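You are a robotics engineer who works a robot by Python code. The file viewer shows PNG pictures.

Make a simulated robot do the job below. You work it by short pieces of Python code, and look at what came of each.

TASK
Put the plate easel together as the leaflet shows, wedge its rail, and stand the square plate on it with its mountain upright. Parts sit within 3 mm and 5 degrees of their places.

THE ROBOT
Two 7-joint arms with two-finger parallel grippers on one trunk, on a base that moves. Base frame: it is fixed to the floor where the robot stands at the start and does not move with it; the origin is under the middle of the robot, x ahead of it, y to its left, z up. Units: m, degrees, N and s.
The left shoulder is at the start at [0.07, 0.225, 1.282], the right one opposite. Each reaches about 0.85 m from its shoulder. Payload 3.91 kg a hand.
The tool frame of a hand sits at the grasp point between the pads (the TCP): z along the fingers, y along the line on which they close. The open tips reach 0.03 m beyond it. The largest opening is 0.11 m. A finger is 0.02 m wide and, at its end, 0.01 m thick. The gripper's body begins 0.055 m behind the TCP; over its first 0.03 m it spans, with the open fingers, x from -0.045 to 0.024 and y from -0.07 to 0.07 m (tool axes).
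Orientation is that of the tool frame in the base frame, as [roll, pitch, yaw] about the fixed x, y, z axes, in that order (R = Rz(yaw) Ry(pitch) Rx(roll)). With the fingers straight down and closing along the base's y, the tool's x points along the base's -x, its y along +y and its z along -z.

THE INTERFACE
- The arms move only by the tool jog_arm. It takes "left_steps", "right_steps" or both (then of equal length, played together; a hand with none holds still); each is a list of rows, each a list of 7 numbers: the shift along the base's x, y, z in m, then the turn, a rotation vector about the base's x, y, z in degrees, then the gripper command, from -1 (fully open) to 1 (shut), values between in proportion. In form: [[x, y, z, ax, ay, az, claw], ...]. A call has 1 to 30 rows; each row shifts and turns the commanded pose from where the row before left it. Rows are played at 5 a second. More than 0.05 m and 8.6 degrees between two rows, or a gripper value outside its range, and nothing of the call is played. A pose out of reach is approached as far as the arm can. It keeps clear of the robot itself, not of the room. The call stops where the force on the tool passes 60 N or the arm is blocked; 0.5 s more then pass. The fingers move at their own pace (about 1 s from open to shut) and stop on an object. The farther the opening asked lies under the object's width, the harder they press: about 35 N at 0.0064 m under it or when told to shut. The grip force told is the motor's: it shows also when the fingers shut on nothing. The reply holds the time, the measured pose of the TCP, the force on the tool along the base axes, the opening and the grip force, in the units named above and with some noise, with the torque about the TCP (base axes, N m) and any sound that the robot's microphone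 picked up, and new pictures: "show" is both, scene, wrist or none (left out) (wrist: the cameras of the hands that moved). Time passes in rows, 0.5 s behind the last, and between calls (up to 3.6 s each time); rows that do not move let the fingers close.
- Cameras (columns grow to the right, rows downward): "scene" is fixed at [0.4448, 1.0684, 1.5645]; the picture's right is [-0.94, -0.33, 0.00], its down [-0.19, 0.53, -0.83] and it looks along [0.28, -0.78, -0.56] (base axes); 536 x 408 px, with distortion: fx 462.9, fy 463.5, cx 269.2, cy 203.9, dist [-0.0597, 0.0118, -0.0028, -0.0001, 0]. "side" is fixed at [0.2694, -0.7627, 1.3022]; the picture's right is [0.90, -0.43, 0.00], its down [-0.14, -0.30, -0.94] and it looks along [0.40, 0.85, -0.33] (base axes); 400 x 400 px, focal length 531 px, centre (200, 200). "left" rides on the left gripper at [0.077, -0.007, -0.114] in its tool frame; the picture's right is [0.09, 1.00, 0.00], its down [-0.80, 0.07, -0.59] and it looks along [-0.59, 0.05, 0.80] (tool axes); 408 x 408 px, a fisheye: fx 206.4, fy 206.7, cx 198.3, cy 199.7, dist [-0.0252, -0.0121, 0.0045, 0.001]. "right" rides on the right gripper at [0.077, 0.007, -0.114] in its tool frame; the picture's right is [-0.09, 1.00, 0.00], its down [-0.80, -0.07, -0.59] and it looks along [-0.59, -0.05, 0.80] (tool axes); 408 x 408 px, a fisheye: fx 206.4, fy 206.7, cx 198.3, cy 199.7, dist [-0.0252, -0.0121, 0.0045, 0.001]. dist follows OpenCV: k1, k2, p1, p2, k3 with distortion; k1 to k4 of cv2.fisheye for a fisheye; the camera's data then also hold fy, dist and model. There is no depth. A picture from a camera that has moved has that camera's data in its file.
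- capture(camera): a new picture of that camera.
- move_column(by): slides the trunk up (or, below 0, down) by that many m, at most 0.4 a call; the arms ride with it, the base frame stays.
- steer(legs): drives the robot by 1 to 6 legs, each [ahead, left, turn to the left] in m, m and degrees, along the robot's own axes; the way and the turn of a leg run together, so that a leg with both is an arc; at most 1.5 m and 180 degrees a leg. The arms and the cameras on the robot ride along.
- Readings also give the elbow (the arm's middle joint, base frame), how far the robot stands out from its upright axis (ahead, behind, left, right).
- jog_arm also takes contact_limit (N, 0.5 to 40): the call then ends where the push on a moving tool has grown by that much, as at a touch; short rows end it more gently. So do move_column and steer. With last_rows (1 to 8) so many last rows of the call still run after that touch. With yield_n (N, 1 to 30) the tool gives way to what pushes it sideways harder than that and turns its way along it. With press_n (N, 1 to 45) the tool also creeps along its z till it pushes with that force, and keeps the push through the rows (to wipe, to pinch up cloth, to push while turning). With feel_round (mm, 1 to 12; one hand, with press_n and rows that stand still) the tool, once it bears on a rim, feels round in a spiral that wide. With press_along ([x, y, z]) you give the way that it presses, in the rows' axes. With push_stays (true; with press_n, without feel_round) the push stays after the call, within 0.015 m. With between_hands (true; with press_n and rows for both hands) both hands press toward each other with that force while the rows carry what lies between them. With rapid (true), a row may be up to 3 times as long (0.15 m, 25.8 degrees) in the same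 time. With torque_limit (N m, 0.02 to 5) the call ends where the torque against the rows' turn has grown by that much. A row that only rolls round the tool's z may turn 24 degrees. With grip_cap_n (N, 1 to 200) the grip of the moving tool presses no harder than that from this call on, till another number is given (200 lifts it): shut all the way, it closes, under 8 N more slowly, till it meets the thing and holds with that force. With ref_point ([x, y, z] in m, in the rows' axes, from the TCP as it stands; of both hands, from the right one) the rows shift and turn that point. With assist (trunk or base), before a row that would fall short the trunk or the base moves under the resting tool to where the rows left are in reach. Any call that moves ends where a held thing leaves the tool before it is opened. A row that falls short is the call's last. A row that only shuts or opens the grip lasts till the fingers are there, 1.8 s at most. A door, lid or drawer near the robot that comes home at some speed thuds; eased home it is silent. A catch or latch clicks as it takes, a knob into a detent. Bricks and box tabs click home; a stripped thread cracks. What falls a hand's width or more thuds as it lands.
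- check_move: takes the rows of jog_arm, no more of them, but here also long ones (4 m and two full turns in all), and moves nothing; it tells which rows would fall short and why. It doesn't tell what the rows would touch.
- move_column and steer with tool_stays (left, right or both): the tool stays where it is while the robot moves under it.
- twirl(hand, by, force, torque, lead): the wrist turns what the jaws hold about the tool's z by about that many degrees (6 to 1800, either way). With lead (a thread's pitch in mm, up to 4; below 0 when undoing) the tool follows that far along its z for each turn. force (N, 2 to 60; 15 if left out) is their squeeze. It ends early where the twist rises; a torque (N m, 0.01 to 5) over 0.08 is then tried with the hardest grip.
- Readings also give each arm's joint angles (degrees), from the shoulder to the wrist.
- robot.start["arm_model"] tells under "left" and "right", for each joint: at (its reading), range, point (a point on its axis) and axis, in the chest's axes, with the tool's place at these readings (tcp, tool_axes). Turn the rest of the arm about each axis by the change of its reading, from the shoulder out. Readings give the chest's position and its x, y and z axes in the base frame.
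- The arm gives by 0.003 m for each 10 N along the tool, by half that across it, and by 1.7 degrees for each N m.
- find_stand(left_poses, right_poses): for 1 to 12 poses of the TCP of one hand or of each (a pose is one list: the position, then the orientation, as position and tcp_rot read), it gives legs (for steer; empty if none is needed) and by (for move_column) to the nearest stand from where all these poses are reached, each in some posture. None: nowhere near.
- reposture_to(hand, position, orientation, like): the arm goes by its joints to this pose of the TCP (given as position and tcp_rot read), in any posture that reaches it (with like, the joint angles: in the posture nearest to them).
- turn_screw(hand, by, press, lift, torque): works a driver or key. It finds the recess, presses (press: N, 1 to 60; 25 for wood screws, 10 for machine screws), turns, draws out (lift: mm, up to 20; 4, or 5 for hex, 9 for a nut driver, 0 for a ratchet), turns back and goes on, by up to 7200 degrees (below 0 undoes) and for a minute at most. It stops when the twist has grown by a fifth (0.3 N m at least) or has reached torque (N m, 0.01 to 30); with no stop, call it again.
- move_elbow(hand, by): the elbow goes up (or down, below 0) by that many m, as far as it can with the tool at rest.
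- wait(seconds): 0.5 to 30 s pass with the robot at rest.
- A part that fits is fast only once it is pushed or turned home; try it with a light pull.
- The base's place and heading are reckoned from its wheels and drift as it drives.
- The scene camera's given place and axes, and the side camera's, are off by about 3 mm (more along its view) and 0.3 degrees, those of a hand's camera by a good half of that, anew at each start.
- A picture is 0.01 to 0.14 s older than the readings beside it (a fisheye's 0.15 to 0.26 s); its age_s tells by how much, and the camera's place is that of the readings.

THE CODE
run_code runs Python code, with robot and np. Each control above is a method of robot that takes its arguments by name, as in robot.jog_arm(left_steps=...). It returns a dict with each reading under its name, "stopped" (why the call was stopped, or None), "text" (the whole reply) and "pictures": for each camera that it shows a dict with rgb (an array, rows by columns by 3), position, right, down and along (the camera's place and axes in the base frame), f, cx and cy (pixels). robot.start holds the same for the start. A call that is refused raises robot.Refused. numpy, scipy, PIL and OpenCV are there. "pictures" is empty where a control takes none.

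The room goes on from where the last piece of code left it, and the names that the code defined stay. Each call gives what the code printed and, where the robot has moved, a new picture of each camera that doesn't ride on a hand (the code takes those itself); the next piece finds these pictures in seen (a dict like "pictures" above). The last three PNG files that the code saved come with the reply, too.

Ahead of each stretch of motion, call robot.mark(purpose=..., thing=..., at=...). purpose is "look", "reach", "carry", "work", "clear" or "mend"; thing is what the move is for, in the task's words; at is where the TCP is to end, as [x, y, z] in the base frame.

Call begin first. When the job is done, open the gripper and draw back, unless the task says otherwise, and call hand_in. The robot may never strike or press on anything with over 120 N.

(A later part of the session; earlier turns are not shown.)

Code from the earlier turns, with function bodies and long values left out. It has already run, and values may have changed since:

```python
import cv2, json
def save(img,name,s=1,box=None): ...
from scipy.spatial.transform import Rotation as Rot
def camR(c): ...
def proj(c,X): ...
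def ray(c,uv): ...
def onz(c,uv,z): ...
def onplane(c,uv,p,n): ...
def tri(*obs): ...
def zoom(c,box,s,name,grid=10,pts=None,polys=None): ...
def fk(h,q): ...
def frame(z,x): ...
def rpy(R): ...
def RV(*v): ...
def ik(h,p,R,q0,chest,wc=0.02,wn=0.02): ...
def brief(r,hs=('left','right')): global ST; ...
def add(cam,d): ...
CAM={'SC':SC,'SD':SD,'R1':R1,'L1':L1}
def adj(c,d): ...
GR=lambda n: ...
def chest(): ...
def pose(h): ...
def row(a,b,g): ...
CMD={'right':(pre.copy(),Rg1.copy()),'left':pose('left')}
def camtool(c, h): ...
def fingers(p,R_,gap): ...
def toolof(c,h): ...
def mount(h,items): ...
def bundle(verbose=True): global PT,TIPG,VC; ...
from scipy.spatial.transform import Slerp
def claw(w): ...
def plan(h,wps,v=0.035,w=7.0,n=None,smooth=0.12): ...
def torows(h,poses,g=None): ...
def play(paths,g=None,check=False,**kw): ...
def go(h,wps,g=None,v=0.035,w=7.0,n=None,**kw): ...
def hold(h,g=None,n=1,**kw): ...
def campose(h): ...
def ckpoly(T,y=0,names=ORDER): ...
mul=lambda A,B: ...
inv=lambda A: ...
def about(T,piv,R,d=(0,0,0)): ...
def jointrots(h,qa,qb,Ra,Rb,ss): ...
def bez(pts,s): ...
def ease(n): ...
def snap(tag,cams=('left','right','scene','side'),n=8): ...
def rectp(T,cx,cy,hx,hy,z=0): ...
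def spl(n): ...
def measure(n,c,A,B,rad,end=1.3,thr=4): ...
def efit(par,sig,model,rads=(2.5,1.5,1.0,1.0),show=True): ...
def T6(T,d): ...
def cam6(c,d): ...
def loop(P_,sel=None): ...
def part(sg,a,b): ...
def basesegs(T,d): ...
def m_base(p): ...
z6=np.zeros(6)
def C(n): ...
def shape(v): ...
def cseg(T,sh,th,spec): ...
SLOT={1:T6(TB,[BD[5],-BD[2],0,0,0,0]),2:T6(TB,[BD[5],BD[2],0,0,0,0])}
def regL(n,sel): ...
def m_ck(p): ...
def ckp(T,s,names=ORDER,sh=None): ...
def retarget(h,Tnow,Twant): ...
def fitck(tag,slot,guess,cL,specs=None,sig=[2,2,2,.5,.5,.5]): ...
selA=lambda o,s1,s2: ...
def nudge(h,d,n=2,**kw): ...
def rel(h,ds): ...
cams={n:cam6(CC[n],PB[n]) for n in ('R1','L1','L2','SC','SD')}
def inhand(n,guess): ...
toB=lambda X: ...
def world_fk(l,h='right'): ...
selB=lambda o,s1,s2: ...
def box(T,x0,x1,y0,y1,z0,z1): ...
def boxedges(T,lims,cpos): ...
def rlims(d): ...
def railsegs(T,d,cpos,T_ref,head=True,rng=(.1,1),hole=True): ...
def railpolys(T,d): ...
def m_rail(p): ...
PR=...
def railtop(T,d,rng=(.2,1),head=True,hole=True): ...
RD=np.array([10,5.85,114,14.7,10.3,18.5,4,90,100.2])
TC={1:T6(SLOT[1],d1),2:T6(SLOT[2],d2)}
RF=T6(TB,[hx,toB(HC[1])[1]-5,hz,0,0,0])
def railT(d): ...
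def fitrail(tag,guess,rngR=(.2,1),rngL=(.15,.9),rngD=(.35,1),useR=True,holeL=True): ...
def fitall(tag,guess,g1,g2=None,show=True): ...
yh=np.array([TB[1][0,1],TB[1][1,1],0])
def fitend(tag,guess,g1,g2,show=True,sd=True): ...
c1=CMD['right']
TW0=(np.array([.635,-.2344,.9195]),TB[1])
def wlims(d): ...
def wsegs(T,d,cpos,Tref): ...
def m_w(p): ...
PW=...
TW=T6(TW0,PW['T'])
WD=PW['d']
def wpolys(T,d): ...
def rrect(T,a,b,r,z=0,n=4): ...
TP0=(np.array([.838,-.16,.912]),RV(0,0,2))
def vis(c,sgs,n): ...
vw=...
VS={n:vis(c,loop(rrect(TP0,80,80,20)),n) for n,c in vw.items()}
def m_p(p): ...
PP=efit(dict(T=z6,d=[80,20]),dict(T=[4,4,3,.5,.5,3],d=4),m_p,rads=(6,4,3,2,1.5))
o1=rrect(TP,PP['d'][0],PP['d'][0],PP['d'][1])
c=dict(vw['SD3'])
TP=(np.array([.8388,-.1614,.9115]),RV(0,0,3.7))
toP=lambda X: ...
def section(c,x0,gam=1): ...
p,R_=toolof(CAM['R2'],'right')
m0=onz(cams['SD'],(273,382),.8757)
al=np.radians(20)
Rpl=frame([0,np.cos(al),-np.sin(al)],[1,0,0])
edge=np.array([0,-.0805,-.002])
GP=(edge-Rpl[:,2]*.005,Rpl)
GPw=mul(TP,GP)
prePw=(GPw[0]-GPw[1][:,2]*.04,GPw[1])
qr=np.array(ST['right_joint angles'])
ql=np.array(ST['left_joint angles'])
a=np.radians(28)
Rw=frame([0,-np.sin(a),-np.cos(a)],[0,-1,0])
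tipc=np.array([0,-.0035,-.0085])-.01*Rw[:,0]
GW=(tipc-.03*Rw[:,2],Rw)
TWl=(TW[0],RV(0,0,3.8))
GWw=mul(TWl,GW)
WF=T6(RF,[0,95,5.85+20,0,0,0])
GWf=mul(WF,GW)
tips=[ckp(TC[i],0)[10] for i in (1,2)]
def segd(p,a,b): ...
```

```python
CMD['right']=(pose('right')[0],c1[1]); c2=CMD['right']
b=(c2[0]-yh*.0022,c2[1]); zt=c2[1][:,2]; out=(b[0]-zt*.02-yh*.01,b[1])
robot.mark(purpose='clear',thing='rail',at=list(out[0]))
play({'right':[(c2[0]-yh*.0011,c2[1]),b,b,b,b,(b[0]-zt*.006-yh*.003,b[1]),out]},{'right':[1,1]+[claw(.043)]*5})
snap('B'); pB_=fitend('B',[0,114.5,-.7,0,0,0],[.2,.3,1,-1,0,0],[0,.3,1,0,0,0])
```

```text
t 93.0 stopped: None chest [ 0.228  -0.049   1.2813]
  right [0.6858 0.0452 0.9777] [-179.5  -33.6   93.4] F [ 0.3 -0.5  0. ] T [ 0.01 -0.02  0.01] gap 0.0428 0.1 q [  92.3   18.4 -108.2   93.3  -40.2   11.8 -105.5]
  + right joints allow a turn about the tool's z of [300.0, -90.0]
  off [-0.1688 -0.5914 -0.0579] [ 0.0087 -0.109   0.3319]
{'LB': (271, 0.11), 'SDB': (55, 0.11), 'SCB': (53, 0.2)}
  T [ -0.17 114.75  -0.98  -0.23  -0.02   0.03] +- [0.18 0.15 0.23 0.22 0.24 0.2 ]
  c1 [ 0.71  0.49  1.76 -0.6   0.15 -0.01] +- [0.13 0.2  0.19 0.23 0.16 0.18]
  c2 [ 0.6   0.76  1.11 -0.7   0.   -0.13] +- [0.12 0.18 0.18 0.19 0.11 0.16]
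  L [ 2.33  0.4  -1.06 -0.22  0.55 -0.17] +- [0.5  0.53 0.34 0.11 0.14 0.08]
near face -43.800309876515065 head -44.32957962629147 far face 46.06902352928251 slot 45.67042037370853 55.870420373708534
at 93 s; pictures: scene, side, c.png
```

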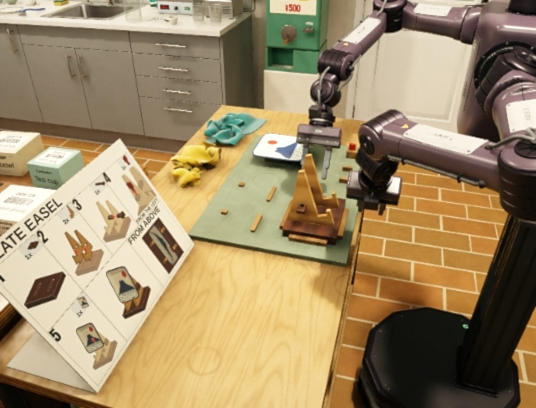

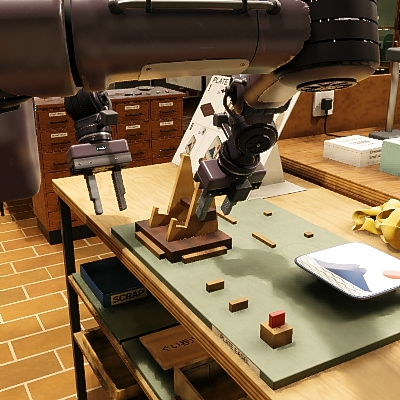

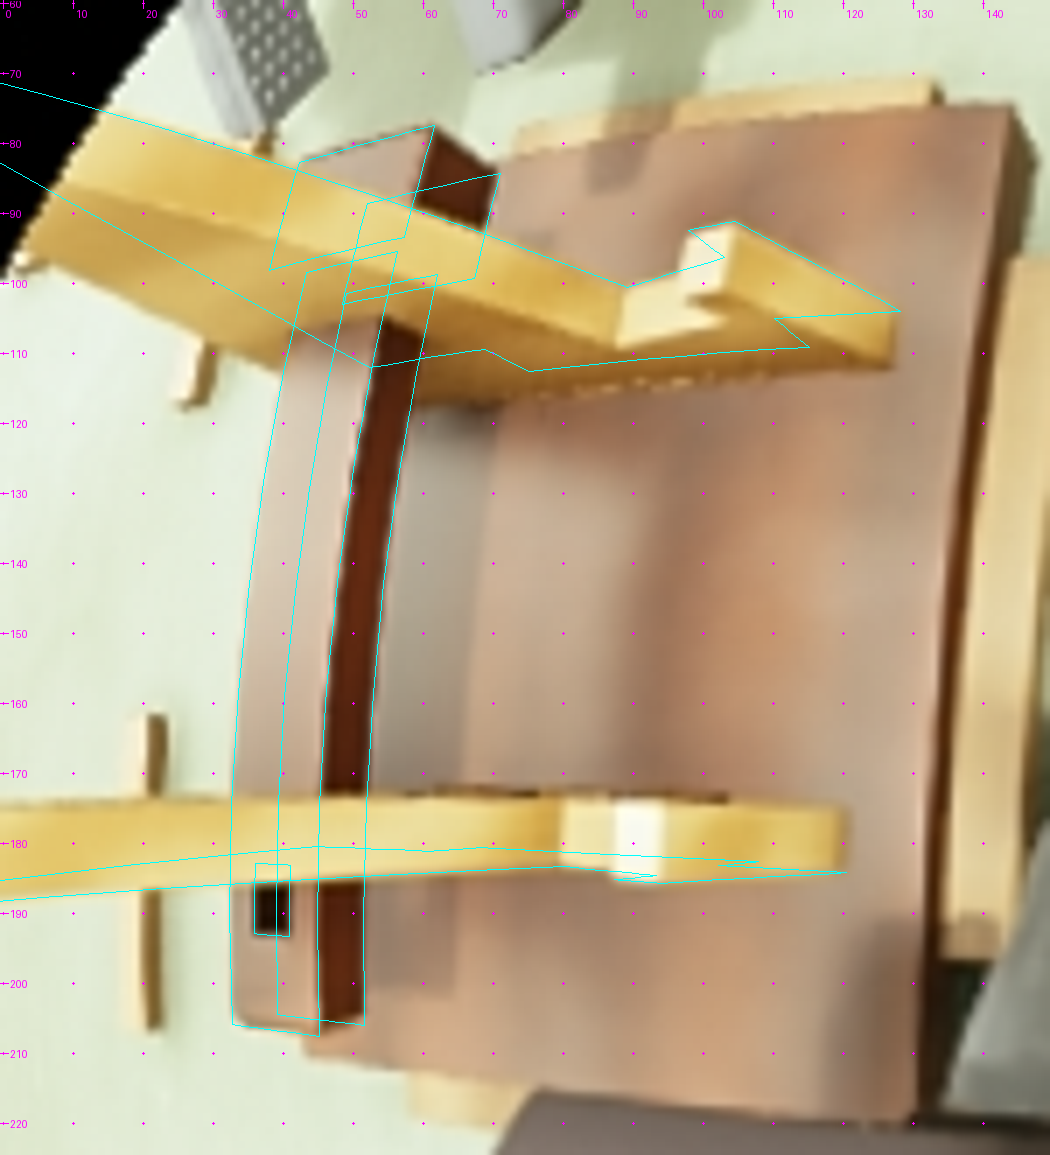

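```python
TRn=railT(pB_['T']); TC={1:T6(SLOT[1],pB_['c1']),2:T6(SLOT[2],pB_['c2'])}
cr=CMD['right']; cl=CMD['left']
waitR=(np.array([0.815,-0.305,1.03]),GPw[1]); preW=(GWw[0]+[0,0.003,.035],GWw[1])
def slerp(A,B,s): return Slerp([0,1],Rot.from_matrix([A,B]))(np.clip(s,0,1)).as_matrix()
pR=[(bez([cr[0],(0.70,-0.03,1.02),(0.78,-0.2,1.05),waitR[0]],s),slerp(cr[1],waitR[1],(s-.05)/.95)) for s in ease(16)]
pL=[cl]*4+[(bez([cl[0],(0.515,0.0,0.99),(0.55,-0.15,1.0),preW[0]+[0,0,.02],preW[0]],s),slerp(cl[1],preW[1],s)) for s in ease(17)]+[preW]
for T in pL[5::2]:
    pts=[T[0]+T[1]@np.array(v) for v in ((-.045,-.03,-.06),(-.028,-.056,-.06),(.028,-.056,-.06),(-.028,-.056,-.1),(-.01,-.035,.03),(-.045,-.03,-.1))]
    E=np.vstack([np.linspace(a_,b_,15) for i in (1,2) for a_,b_ in loop(ckp(TC[i],0))]); print(T[0],min(np.linalg.norm(E-p_,axis=1).min() for p_ in pts).round(3))
for h,p_ in (('right',pR),('left',pL)):
    rows=np.array(torows(h,p_)); print(np.linalg.norm(rows[:,:3],axis=1).max(),np.linalg.norm(rows[:,3:6],axis=1).max())
play({'right':pR,'left':pL},check=True)
```

```text
[0.52   0.1143 0.9798] 0.062
[0.5266 0.0339 0.9858] 0.085
[ 0.5405 -0.0379  0.9896] 0.11
[ 0.5602 -0.0988  0.9909] 0.144
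[ 0.5832 -0.1474  0.9895] 0.176
[ 0.6062 -0.1828  0.9852] 0.201
[ 0.6249 -0.2045  0.9783] 0.218
[ 0.6339 -0.2126  0.9699] 0.225
[ 0.6343 -0.213   0.9677] 0.225
0.029276148640938224 6.848897295193524
0.04134016932808426 0.12841186275349767
every row is in reach
at 93 s; pictures: scene, side
```

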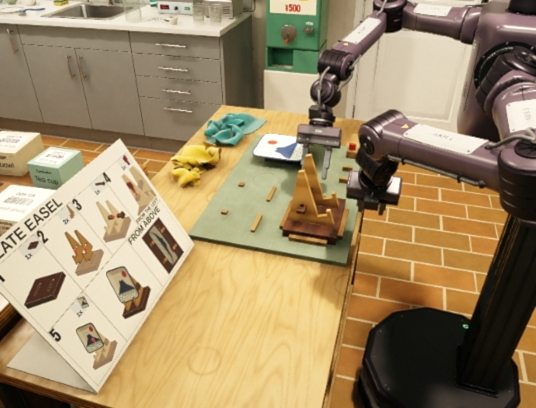

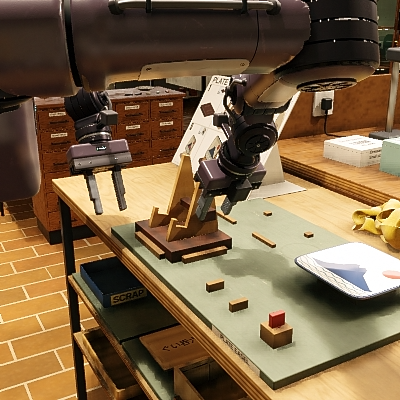

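```python
robot.mark(purpose='reach',thing='wedge',at=list(GWw[0]))
r=play({'right':pR,'left':pL},{'right':claw(.018)}); snap('C')
zoom(C('LC'),(140,120,260,235),9,'a.png',polys=wpolys(TW,WD)); save(CAM['RC']['rgb'],'r.png',2.5)
```

```text
t 98.3 stopped: None chest [ 0.2311 -0.0538  1.2831]
  right [ 0.8163 -0.3052  1.0287] [-109.9   -0.2    3.8] F [ 0.2 -0.6 -0.3] T [ 0.01 -0.05 -0.01] gap 0.0177 0.1 q [  84.2   41.1 -107.5   45.2  -55.9   81.2  -74. ]
  left [ 0.6343 -0.2111  0.9696] [-179.7  -28.1  -86.6] F [-1.   0.3  0. ] T [0.03 0.02 0.  ] gap 0.0357 0.0 q [  92.8    6.6 -107.9   95.8  -44.    -0.8  -87.1]
  + left joints allow a turn about the tool's z of [110.0, -280.0]
  + right joints allow a turn about the tool's z of [200.0, -210.0]
  off [ 1.3 -0.2 -1.3] [ 0.1129 -0.193   0.1002]
  off [0.0174 1.8554 1.9462] [-0.0832 -0.2705 -0.2589]
at 98 s; pictures: scene, side, a.png, r.png
```

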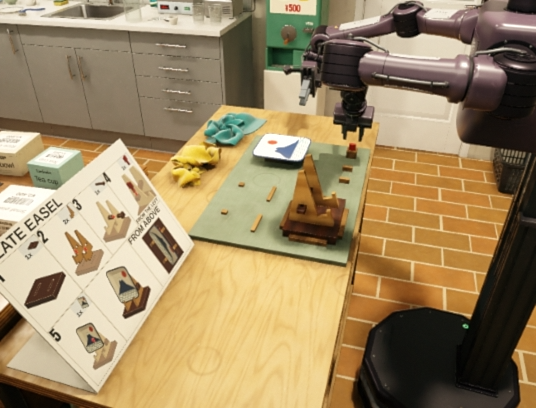

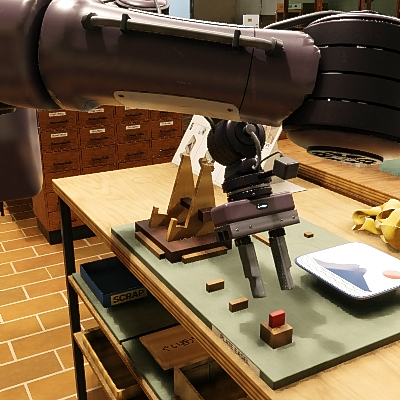

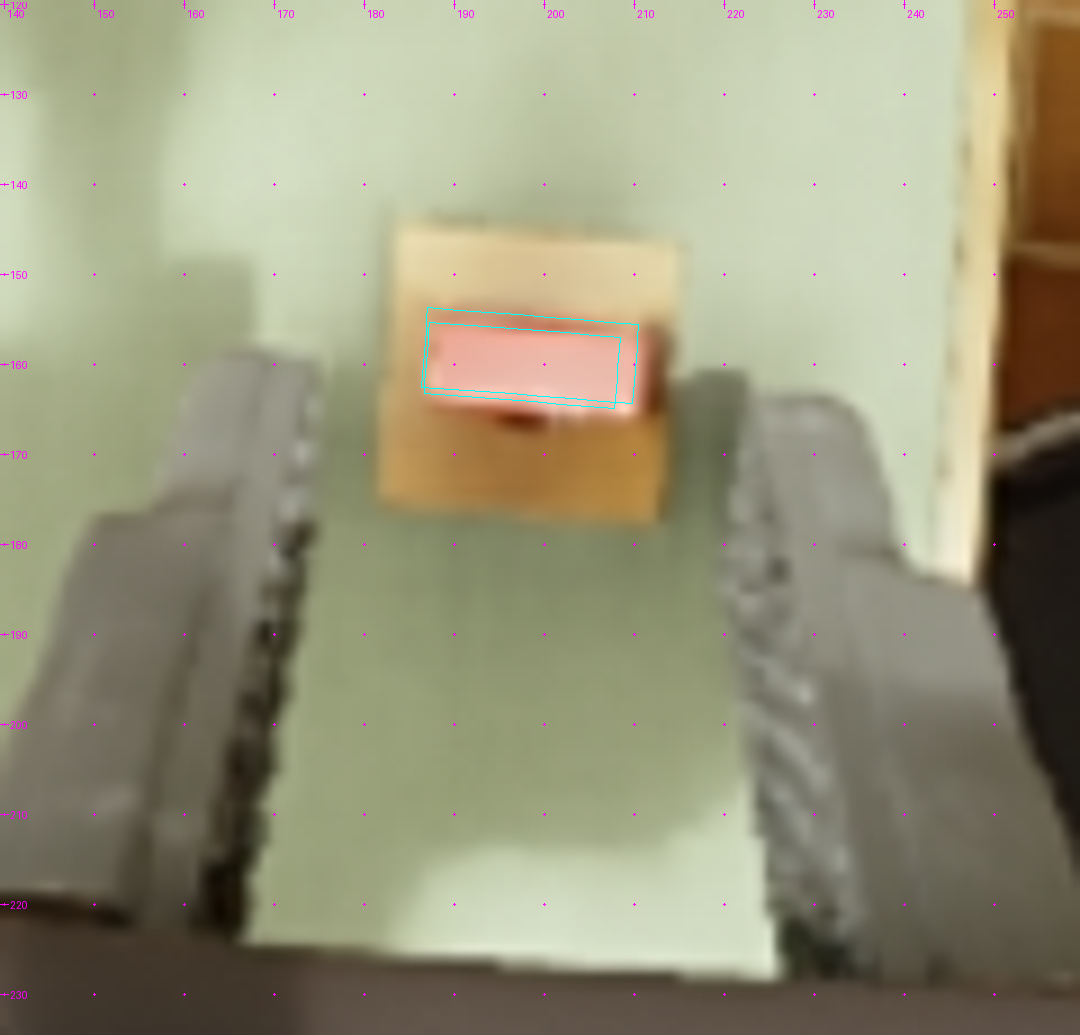

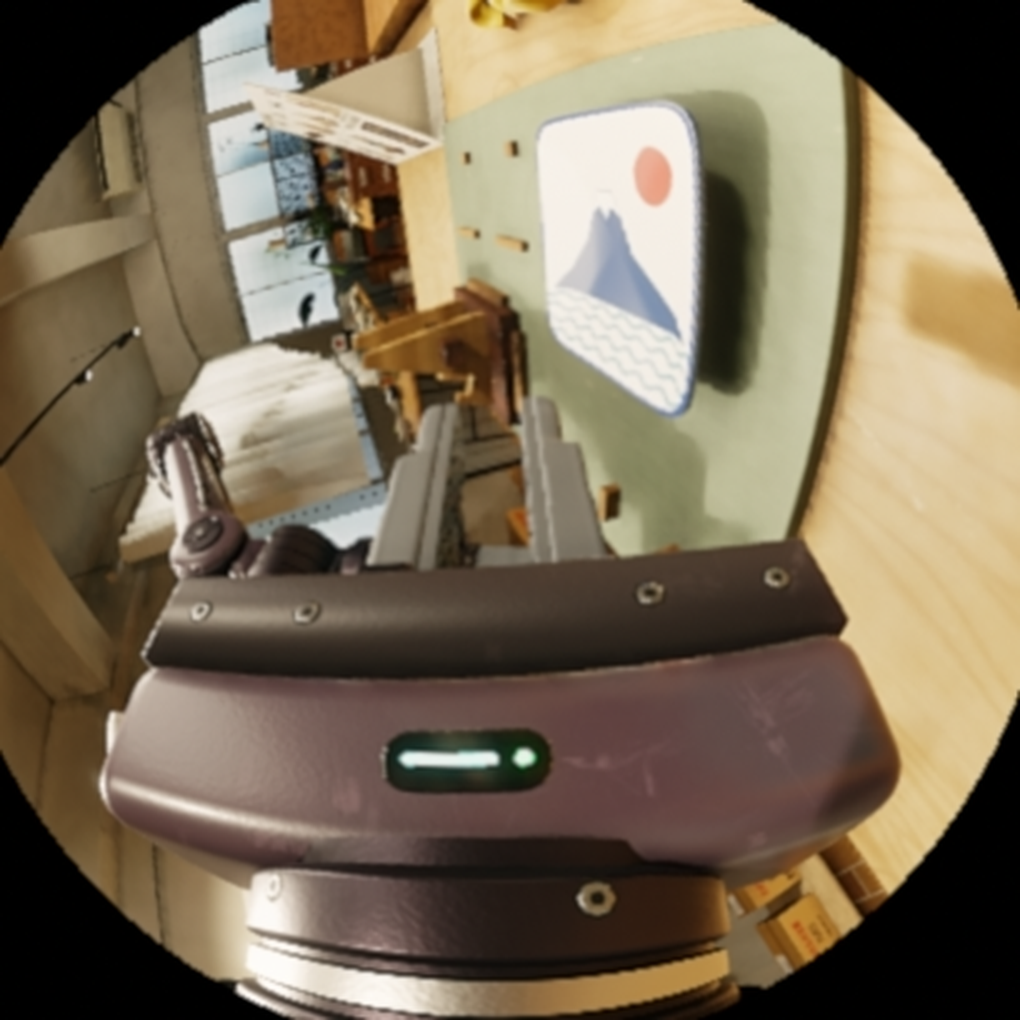

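```python
TWb=T6(TW0,PW['B'])
pw=efit(dict(T=[-.7,1.3,0,0,0,0]),dict(T=[2,2,1,.1,.1,.5]),lambda p:{'LC':(C('LC'),loop(wpolys(T6(TW,p['T']),WD)[0])+loop(wpolys(T6(TWb,p['T']),PW['b'])[0]))})
tool=toolof(CAM['LC'],'left'); dxy=T6(TW,pw['T'])[0]-TW[0]
tgt=CMD['left'][0]+GWw[0]+dxy-tool[0]; tgt[2]=GWw[0][2]-.001; print(tgt,GWw[0],tool[0]); tgt=(tgt,CMD['left'][1])
r=play({'left':plan('left',[tgt],n=5)+[tgt]},{'left':claw(.030)},contact_limit=4); snap('D',('left','side'))
zoom(C('LD'),(150,120,250,210),10,'a.png'); zoom(C('SDD'),(230,260,320,355),10,'b.png')
```

```text
{'LC': (93, 0.2)}
  T [-0.69  1.39 -0.5  -0.01  0.    0.18] +- [0.05 0.04 0.45 0.1  0.1  0.21]
[ 0.6334 -0.2164  0.9317] [ 0.6343 -0.216   0.9327] [ 0.6344 -0.2112  0.9684]
t 100.2 stopped: None chest [ 0.2311 -0.054   1.2831]
  left [ 0.6316 -0.2161  0.9335] [179.9 -27.6 -86.5] F [-0.6  0.2 -0.4] T [0.03 0.03 0.02] gap 0.0302 0.0 q [  89.1    4.2 -110.7   92.1  -41.6   -2.4  -89.3]
  + left joints allow a turn about the tool's z of [110.0, -300.0]
  off [-1.7616  0.3084  1.8462] [ 0.3936  0.1137 -0.3466]
at 100 s; pictures: scene, side, a.png, b.png
```

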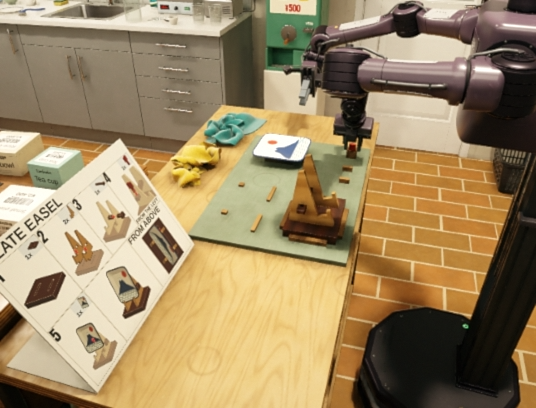

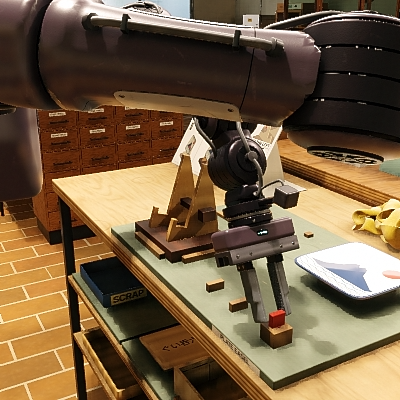

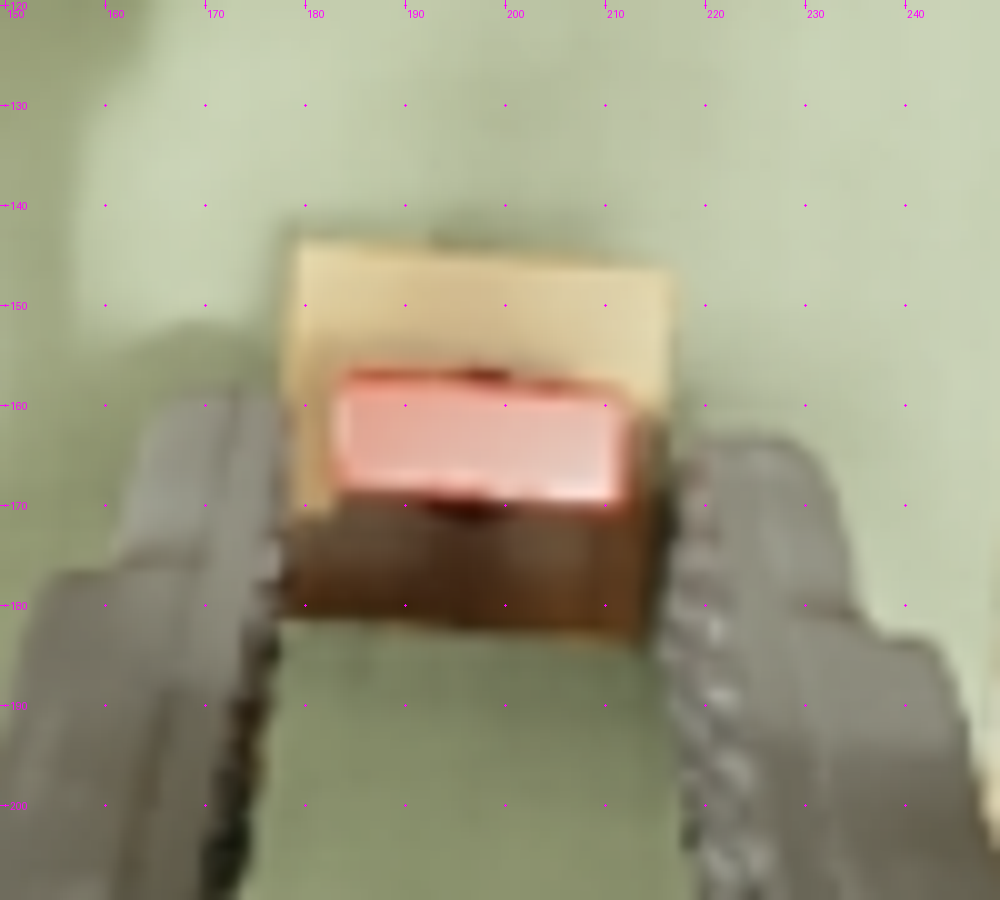

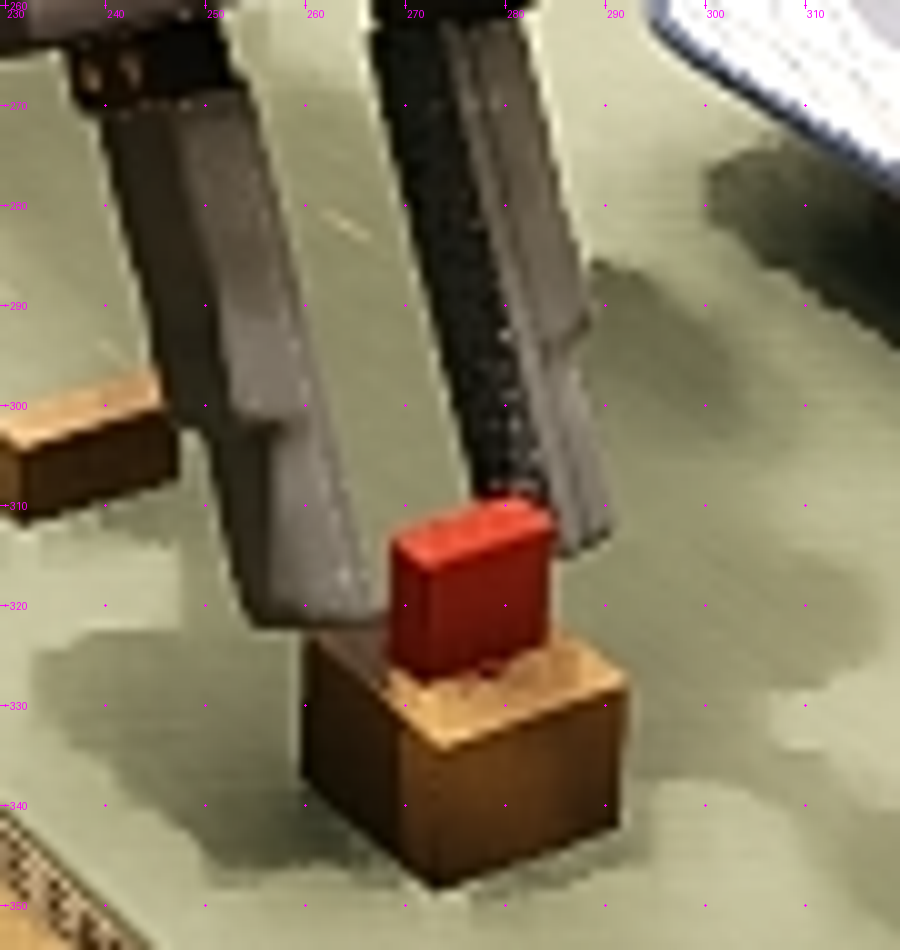

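```python
toW=lambda X:(np.array(X)-TW[0])@TW[1]*1000
q=toW(onplane(C('SDD'),(286,315.3),TW[0]+TW[1][:,1]*-.0012,TW[1][:,1])); q2=toW(onplane(C('SDD'),(254.5,322.5),TW[0]+TW[1][:,0]*-.0245,TW[1][:,0])); print(q,q2)
dz=float(np.clip(-9-q[2],-3,0)); print(dz)
cl=CMD['left']; t2=(cl[0]+TW[1]@np.array([0,-1.8,dz])/1000,cl[1])
r=play({'left':[t2,t2,t2]},{'left':[claw(.03),claw(.03),1.0]}); snap('E',('left','side'))
zoom(C('LE'),(150,120,250,210),10,'a.png'); zoom(C('SDE'),(230,260,320,355),10,'b.png')
if 0.018<r['left_finger_gap']<0.023:
    robot.mark(purpose='carry',thing='wedge',at=list(GWf[0]))
    play({'left':[(t2[0]+[0,0,z/1000],t2[1]) for z in (2,6,12,19,27,35,41,44)]}); snap('F',('left','side','scene'))
    zoom(C('SDF'),(240,255,315,335),13,'c.png')
```

```text
[15.4758 -1.2    -8.5101] [-24.5     16.8172 -17.3498]
-0.4898565951339151
t 101.2 stopped: None chest [ 0.2311 -0.054   1.2831]
  left [ 0.6317 -0.2191  0.933 ] [-180.   -27.9  -86.6] F [-1.1  0.6 -0.1] T [ 0.01 -0.02 -0.01] gap 0.0207 35.5 q [  88.9    4.1 -110.7   92.   -41.1   -2.6  -89.5]
  + left_mean force [-0.31, 0.01, 0.12]
  + right_mean force [0.01, 0.09, 0.31]
  + left joints allow a turn about the tool's z of [110.0, -300.0]
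  off [-1.7807 -0.8968  1.8404] [ 0.0998  0.0063 -0.4   ]
t 103.1 stopped: None chest [ 0.231  -0.0539  1.2831]
  left [ 0.6315 -0.2197  0.9774] [-180.   -27.9  -86.5] F [-0.5  0.5  0.4] T [0.02 0.   0.02] gap 0.0207 34.8 q [  93.2    5.4 -106.7   95.2  -45.3   -0.4  -86.2]
  + left joints allow a turn about the tool's z of [110.0, -280.0]
  off [-1.9807 -1.4968  2.2404] [ 0.0998  0.0064 -0.3   ]
at 103 s; pictures: scene, side, a.png, b.png, c.png
```

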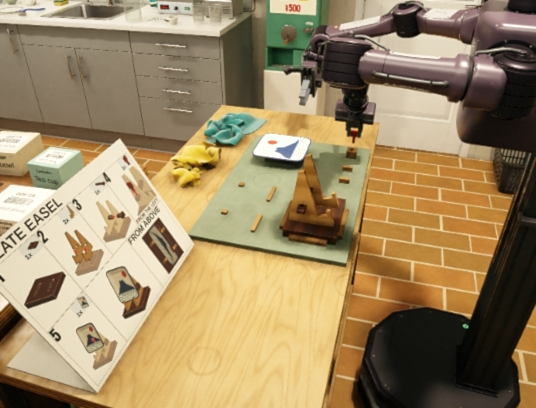

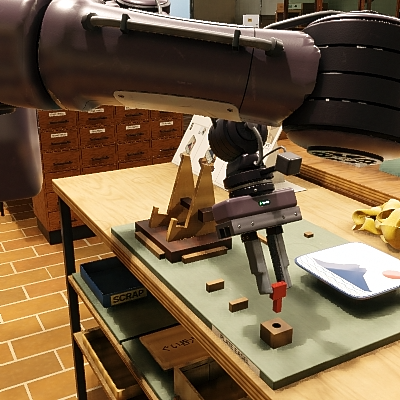

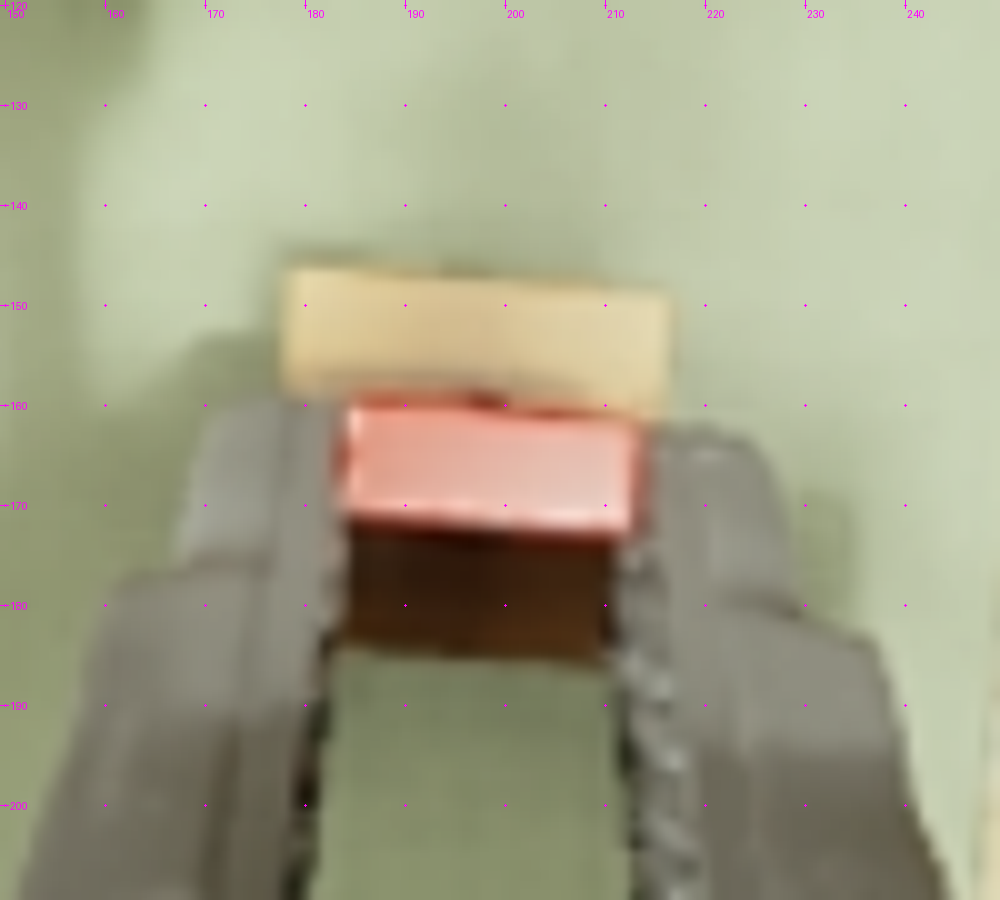

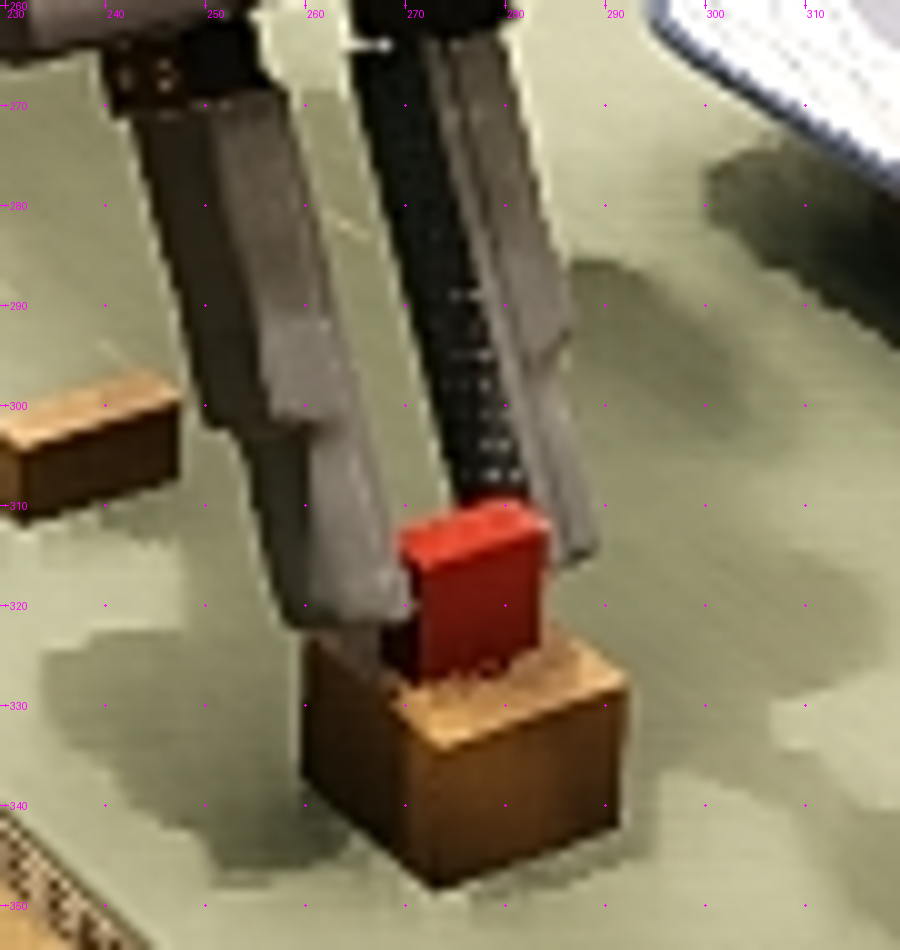

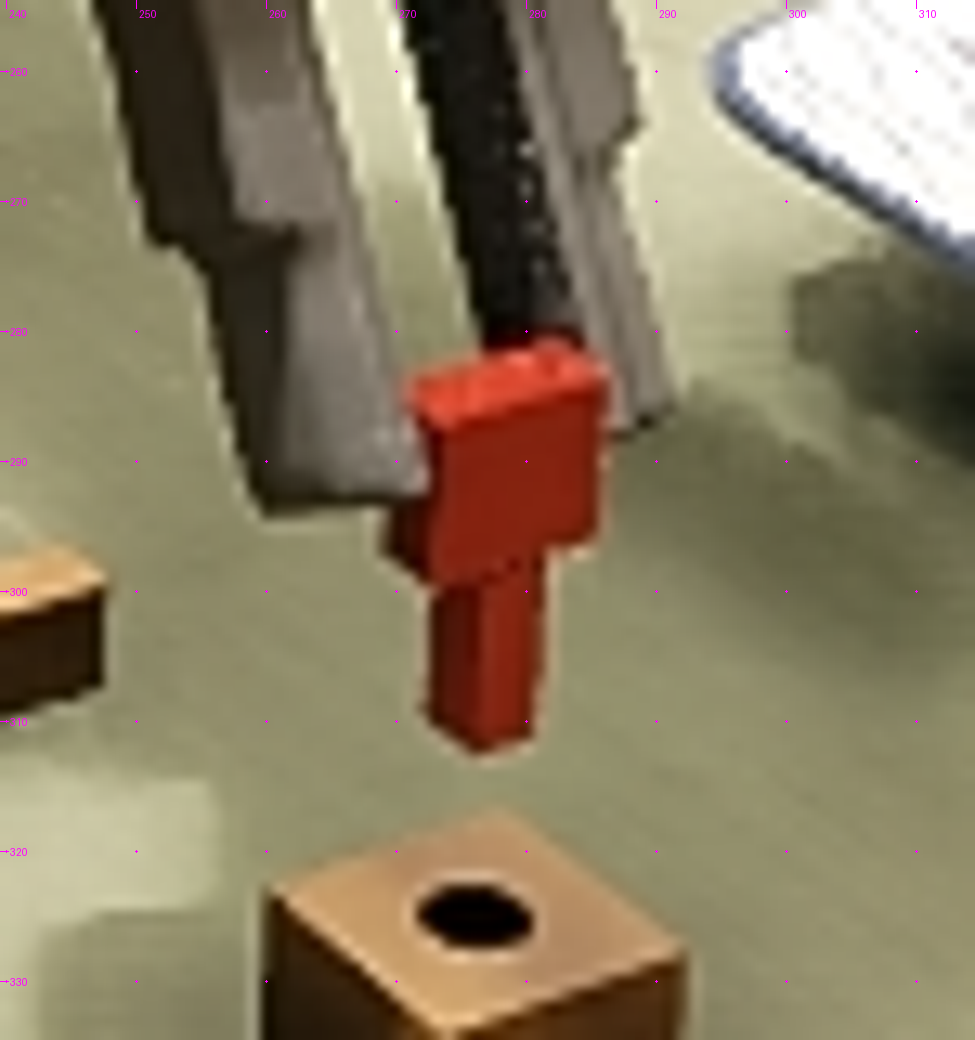

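```python
def wfull(T,s,cpos,Tref,WDx=(10.5,4,19.9)):
    V=box(T,*wlims(WDx)); S_=box(T,-s[0],s[0],-4+s[3],-4+s[1],-WDx[2]-s[2],-WDx[2]); return V,S_
def wsd(T,s):
    V,S_=wfull(T,s,None,None)
    return [(V[0,0,1],V[1,0,1]),(V[0,1,1],V[1,1,1]),(V[1,0,1],V[1,1,1]),(V[1,0,1],V[1,0,0]),(V[0,0,1],V[0,0,0]),(V[0,0,0],V[0,1,0]),part((V[0,0,0],V[1,0,0]),.7,1),(S_[0,0,0],S_[0,0,1]),(S_[1,0,0],S_[1,0,1]),part((S_[0,1,0],S_[0,1,1]),0,.7),(S_[0,0,0],S_[1,0,0]),(S_[0,0,0],S_[0,1,0])]
T0=(TW[0]+[0,-.0005,.0435],TW[1])
tool=toolof(CAM['LF'],'left')
def m(p):
    T=T6(T0,p['T']); c=cam6(C('LF'),p['L'])
    return {'SDF':(C('SDF'),wsd(T,p['s'])),'LF':(c,loop(wpolys(T,[10.5,4,20])[0],[0,2])+loop(wpolys(TWb,PW['b'])[0],[0]))}
pf=efit(dict(T=z6,s=[3.3,8,18,0],L=z6),dict(T=[1.5,1.5,2,3,1,1],s=[1,.5,2,.01],L=[1,1,1,.2,.2,.2]),m)
T=T6(T0,pf['T']); V,S_=wfull(T,pf['s'],0,0)
zoom(C('SDF'),(260,272,295,318),22,'c.png',polys=[np.array(s) for s in wsd(T,pf['s'])]); zoom(C('LF'),(160,135,240,200),12,'a.png')
def m(p):
    T=T6(TW,p['T']); return {'SDD':(C('SDD'),wsd(T,pf['s'])[:7])}
efit(dict(T=z6),dict(T=[1.5,1.5,2,3,1,1]),m);
```

```text
{'SDF': (59, 0.19), 'LF': (41, 0.21)}
  T [ 0.26  0.87  0.31  1.99 -1.13 -0.57] +- [0.22 0.19 0.17 0.64 0.52 0.37]
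  s [ 4.07  8.49 19.85 -0.  ] +- [0.12 0.28 0.4  0.01]
  L [ 0.06  0.18 -0.94  0.01  0.03 -0.15] +- [1.   0.61 0.84 0.16 0.2  0.18]
{'SDD': (34, 0.14)}
  T [ 0.51 -0.4   0.2   1.47 -0.01  0.6 ] +- [0.82 1.05 0.82 0.91 0.69 0.64]
at 103 s; pictures: c.png, a.png
```

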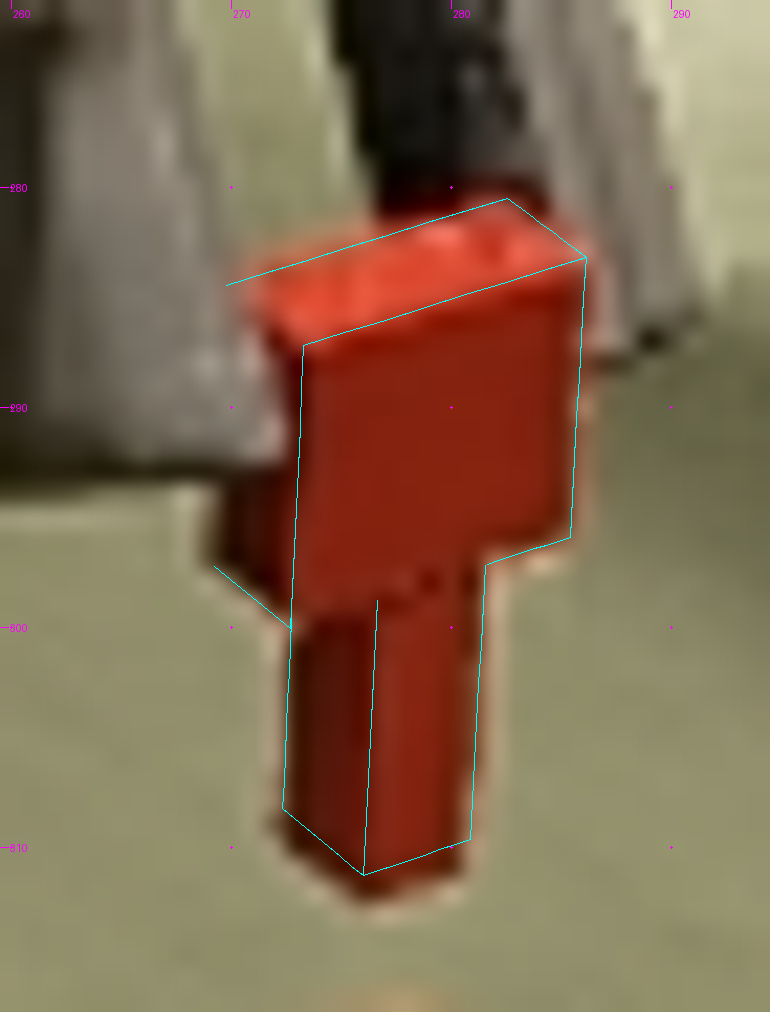

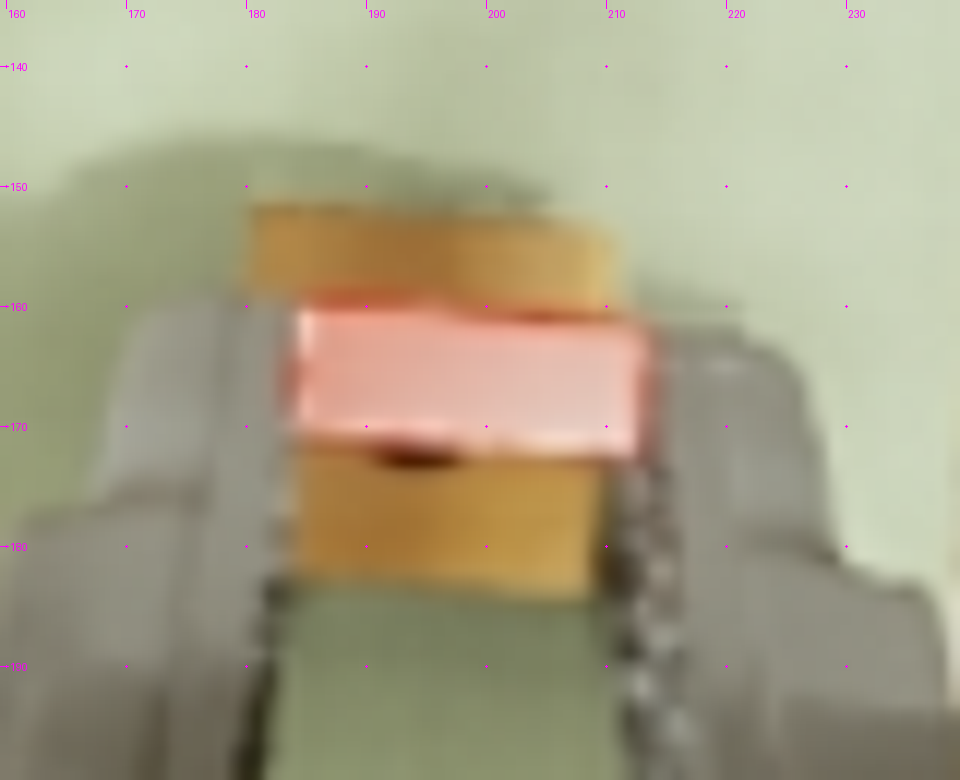

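```python
cl=CMD['left']; TWh=T6(T0,pf['T']); TWh=(TWh[0],TW[1]); WIN=mul(inv(tool),TWh); print(TWh[0]-cl[0],TWh[0]-pose('left')[0])
HOLEF=T6(TRn,[0,95.1,5.85,0,0,0]); HOLEF=(HOLEF[0],RV(0,0,4.1)); print(HOLEF[0])
hov=(HOLEF[0]+HOLEF[1]@[0,.007,.041+.011]-(TWh[0]-pose('left')[0]),RV(0,0,.6)@cl[1]); print(hov[0])
pth=[(bez([cl[0],(0.615,-0.19,1.04),(0.53,0.0,1.05),(0.54,0.26,1.05),hov[0]+[-.025,.025,.02],hov[0]],s),slerp(cl[1],hov[1],s)) for s in ease(21)]+[hov]
E=np.vstack([np.linspace(a_,b_,25) for i in (1,2) for s_ in (1,-1) for a_,b_ in loop(ckp(TC[i],s_))])
hp=np.array([(x,y,z) for x in (-.028,0,.028) for y in np.linspace(-.056,.056,9) for z in (-.058,-.08,-.1)]+[(-.045,y,z) for y in (-.03,0,.03) for z in (-.058,-.09)]+[(x,y,z) for x in (-.01,.01) for y in (-.027,-.01,.01,.027) for z in np.linspace(-.055,.03,9)])
for T in pth:
    pts=np.vstack([T[0]+hp@T[1].T,[T6(mul(T,WIN),[0,-4,z,0,0,0])[0] for z in (0,-20,-41)]]); print(T[0],np.linalg.norm(E[:,None]-pts[None],axis=2).min().round(4))
rows=np.array(torows('left',pth)); print(np.linalg.norm(rows[:,:3],axis=1).max()); play({'left':pth},check=True)
```

```text
[ 0.0023 -0.0167 -0.012 ] [ 0.0043 -0.0152 -0.0142]
[0.6759 0.1888 0.9513]
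[0.6711 0.2111 1.0175]
[ 0.631  -0.2141  0.9823] 0.2268
[ 0.6249 -0.202   0.9944] 0.2165
[ 0.6159 -0.1811  1.0063] 0.1988
[ 0.6061 -0.1539  1.0162] 0.1769
[ 0.5964 -0.1217  1.0241] 0.153
[ 0.5875 -0.0856  1.0304] 0.13
[ 0.5801 -0.0471  1.0353] 0.1059
[ 0.5747 -0.0074  1.0388] 0.0821
[0.5717 0.032  1.0413] 0.0717
[0.5713 0.0701 1.0427] 0.0716
[0.5737 0.1056 1.0433] 0.0584
[0.5789 0.1374 1.0431] 0.0571
[0.5866 0.1648 1.0421] 0.0529
[0.5965 0.1871 1.0405] 0.0408
[0.6083 0.2039 1.0382] 0.0307
[0.6213 0.215  1.0354] 0.0203
[0.6348 0.2207 1.032 ] 0.0165
[0.648  0.2216 1.0281] 0.0168
[0.6597 0.2185 1.0238] 0.0137
[0.6678 0.2139 1.0198] 0.0073
[0.6711 0.2111 1.0175] 0.004
[0.6711 0.2111 1.0175] 0.004
0.04018354645624798
every row is in reach
at 103 s; pictures: scene, side
```

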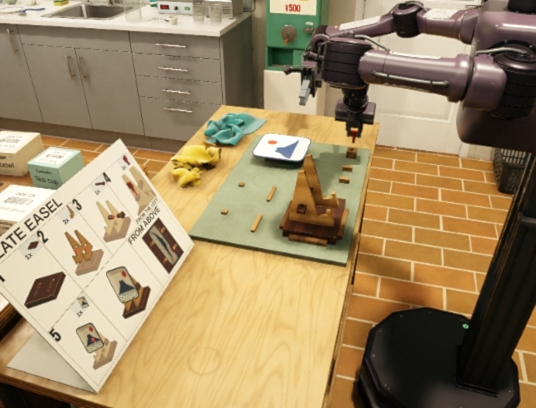

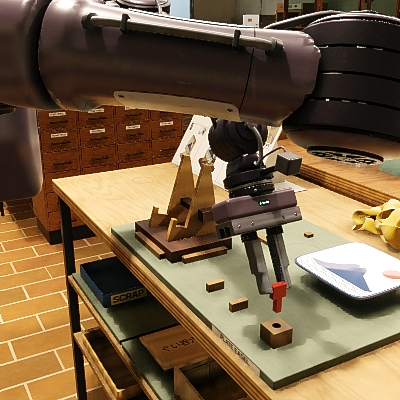

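```python
hov=(hov[0]+HOLEF[1]@[0,.003,0],hov[1])
pth=[(bez([cl[0],(0.615,-0.19,1.04),(0.53,0.0,1.05),(0.535,0.275,1.05),hov[0]+[-.025,.03,.02],hov[0]],s),slerp(cl[1],hov[1],s)) for s in ease(21)]+[hov]
r=play({'left':pth}); snap('G')
save(CAM['LG']['rgb'],'l.png',2.5); zoom(C('LG'),(140,90,260,210),9,'a.png',polys=[railpolys(TRn,RD)[0],railpolys(TRn,RD)[4]]); zoom(C('SCG'),(265,150,345,235),12,'b.png')
```

```text
t 108.4 stopped: None chest [ 0.2303 -0.0502  1.2812]
  left [0.6703 0.2135 1.0188] [-180.   -27.9  -86.1] F [ 0.6 -0.6  0.1] T [0.03 0.   0.02] gap 0.0207 34.8 q [ 107.8   74.7 -115.1  109.8  -62.1   22.8 -137.1]
  + left joints allow a turn about the tool's z of [30.0, -310.0]
  off [-0.5761 -0.5537  1.2905] [ 0.0997  0.0072 -0.5   ]
at 108 s; pictures: scene, side, l.png, a.png, b.png
```

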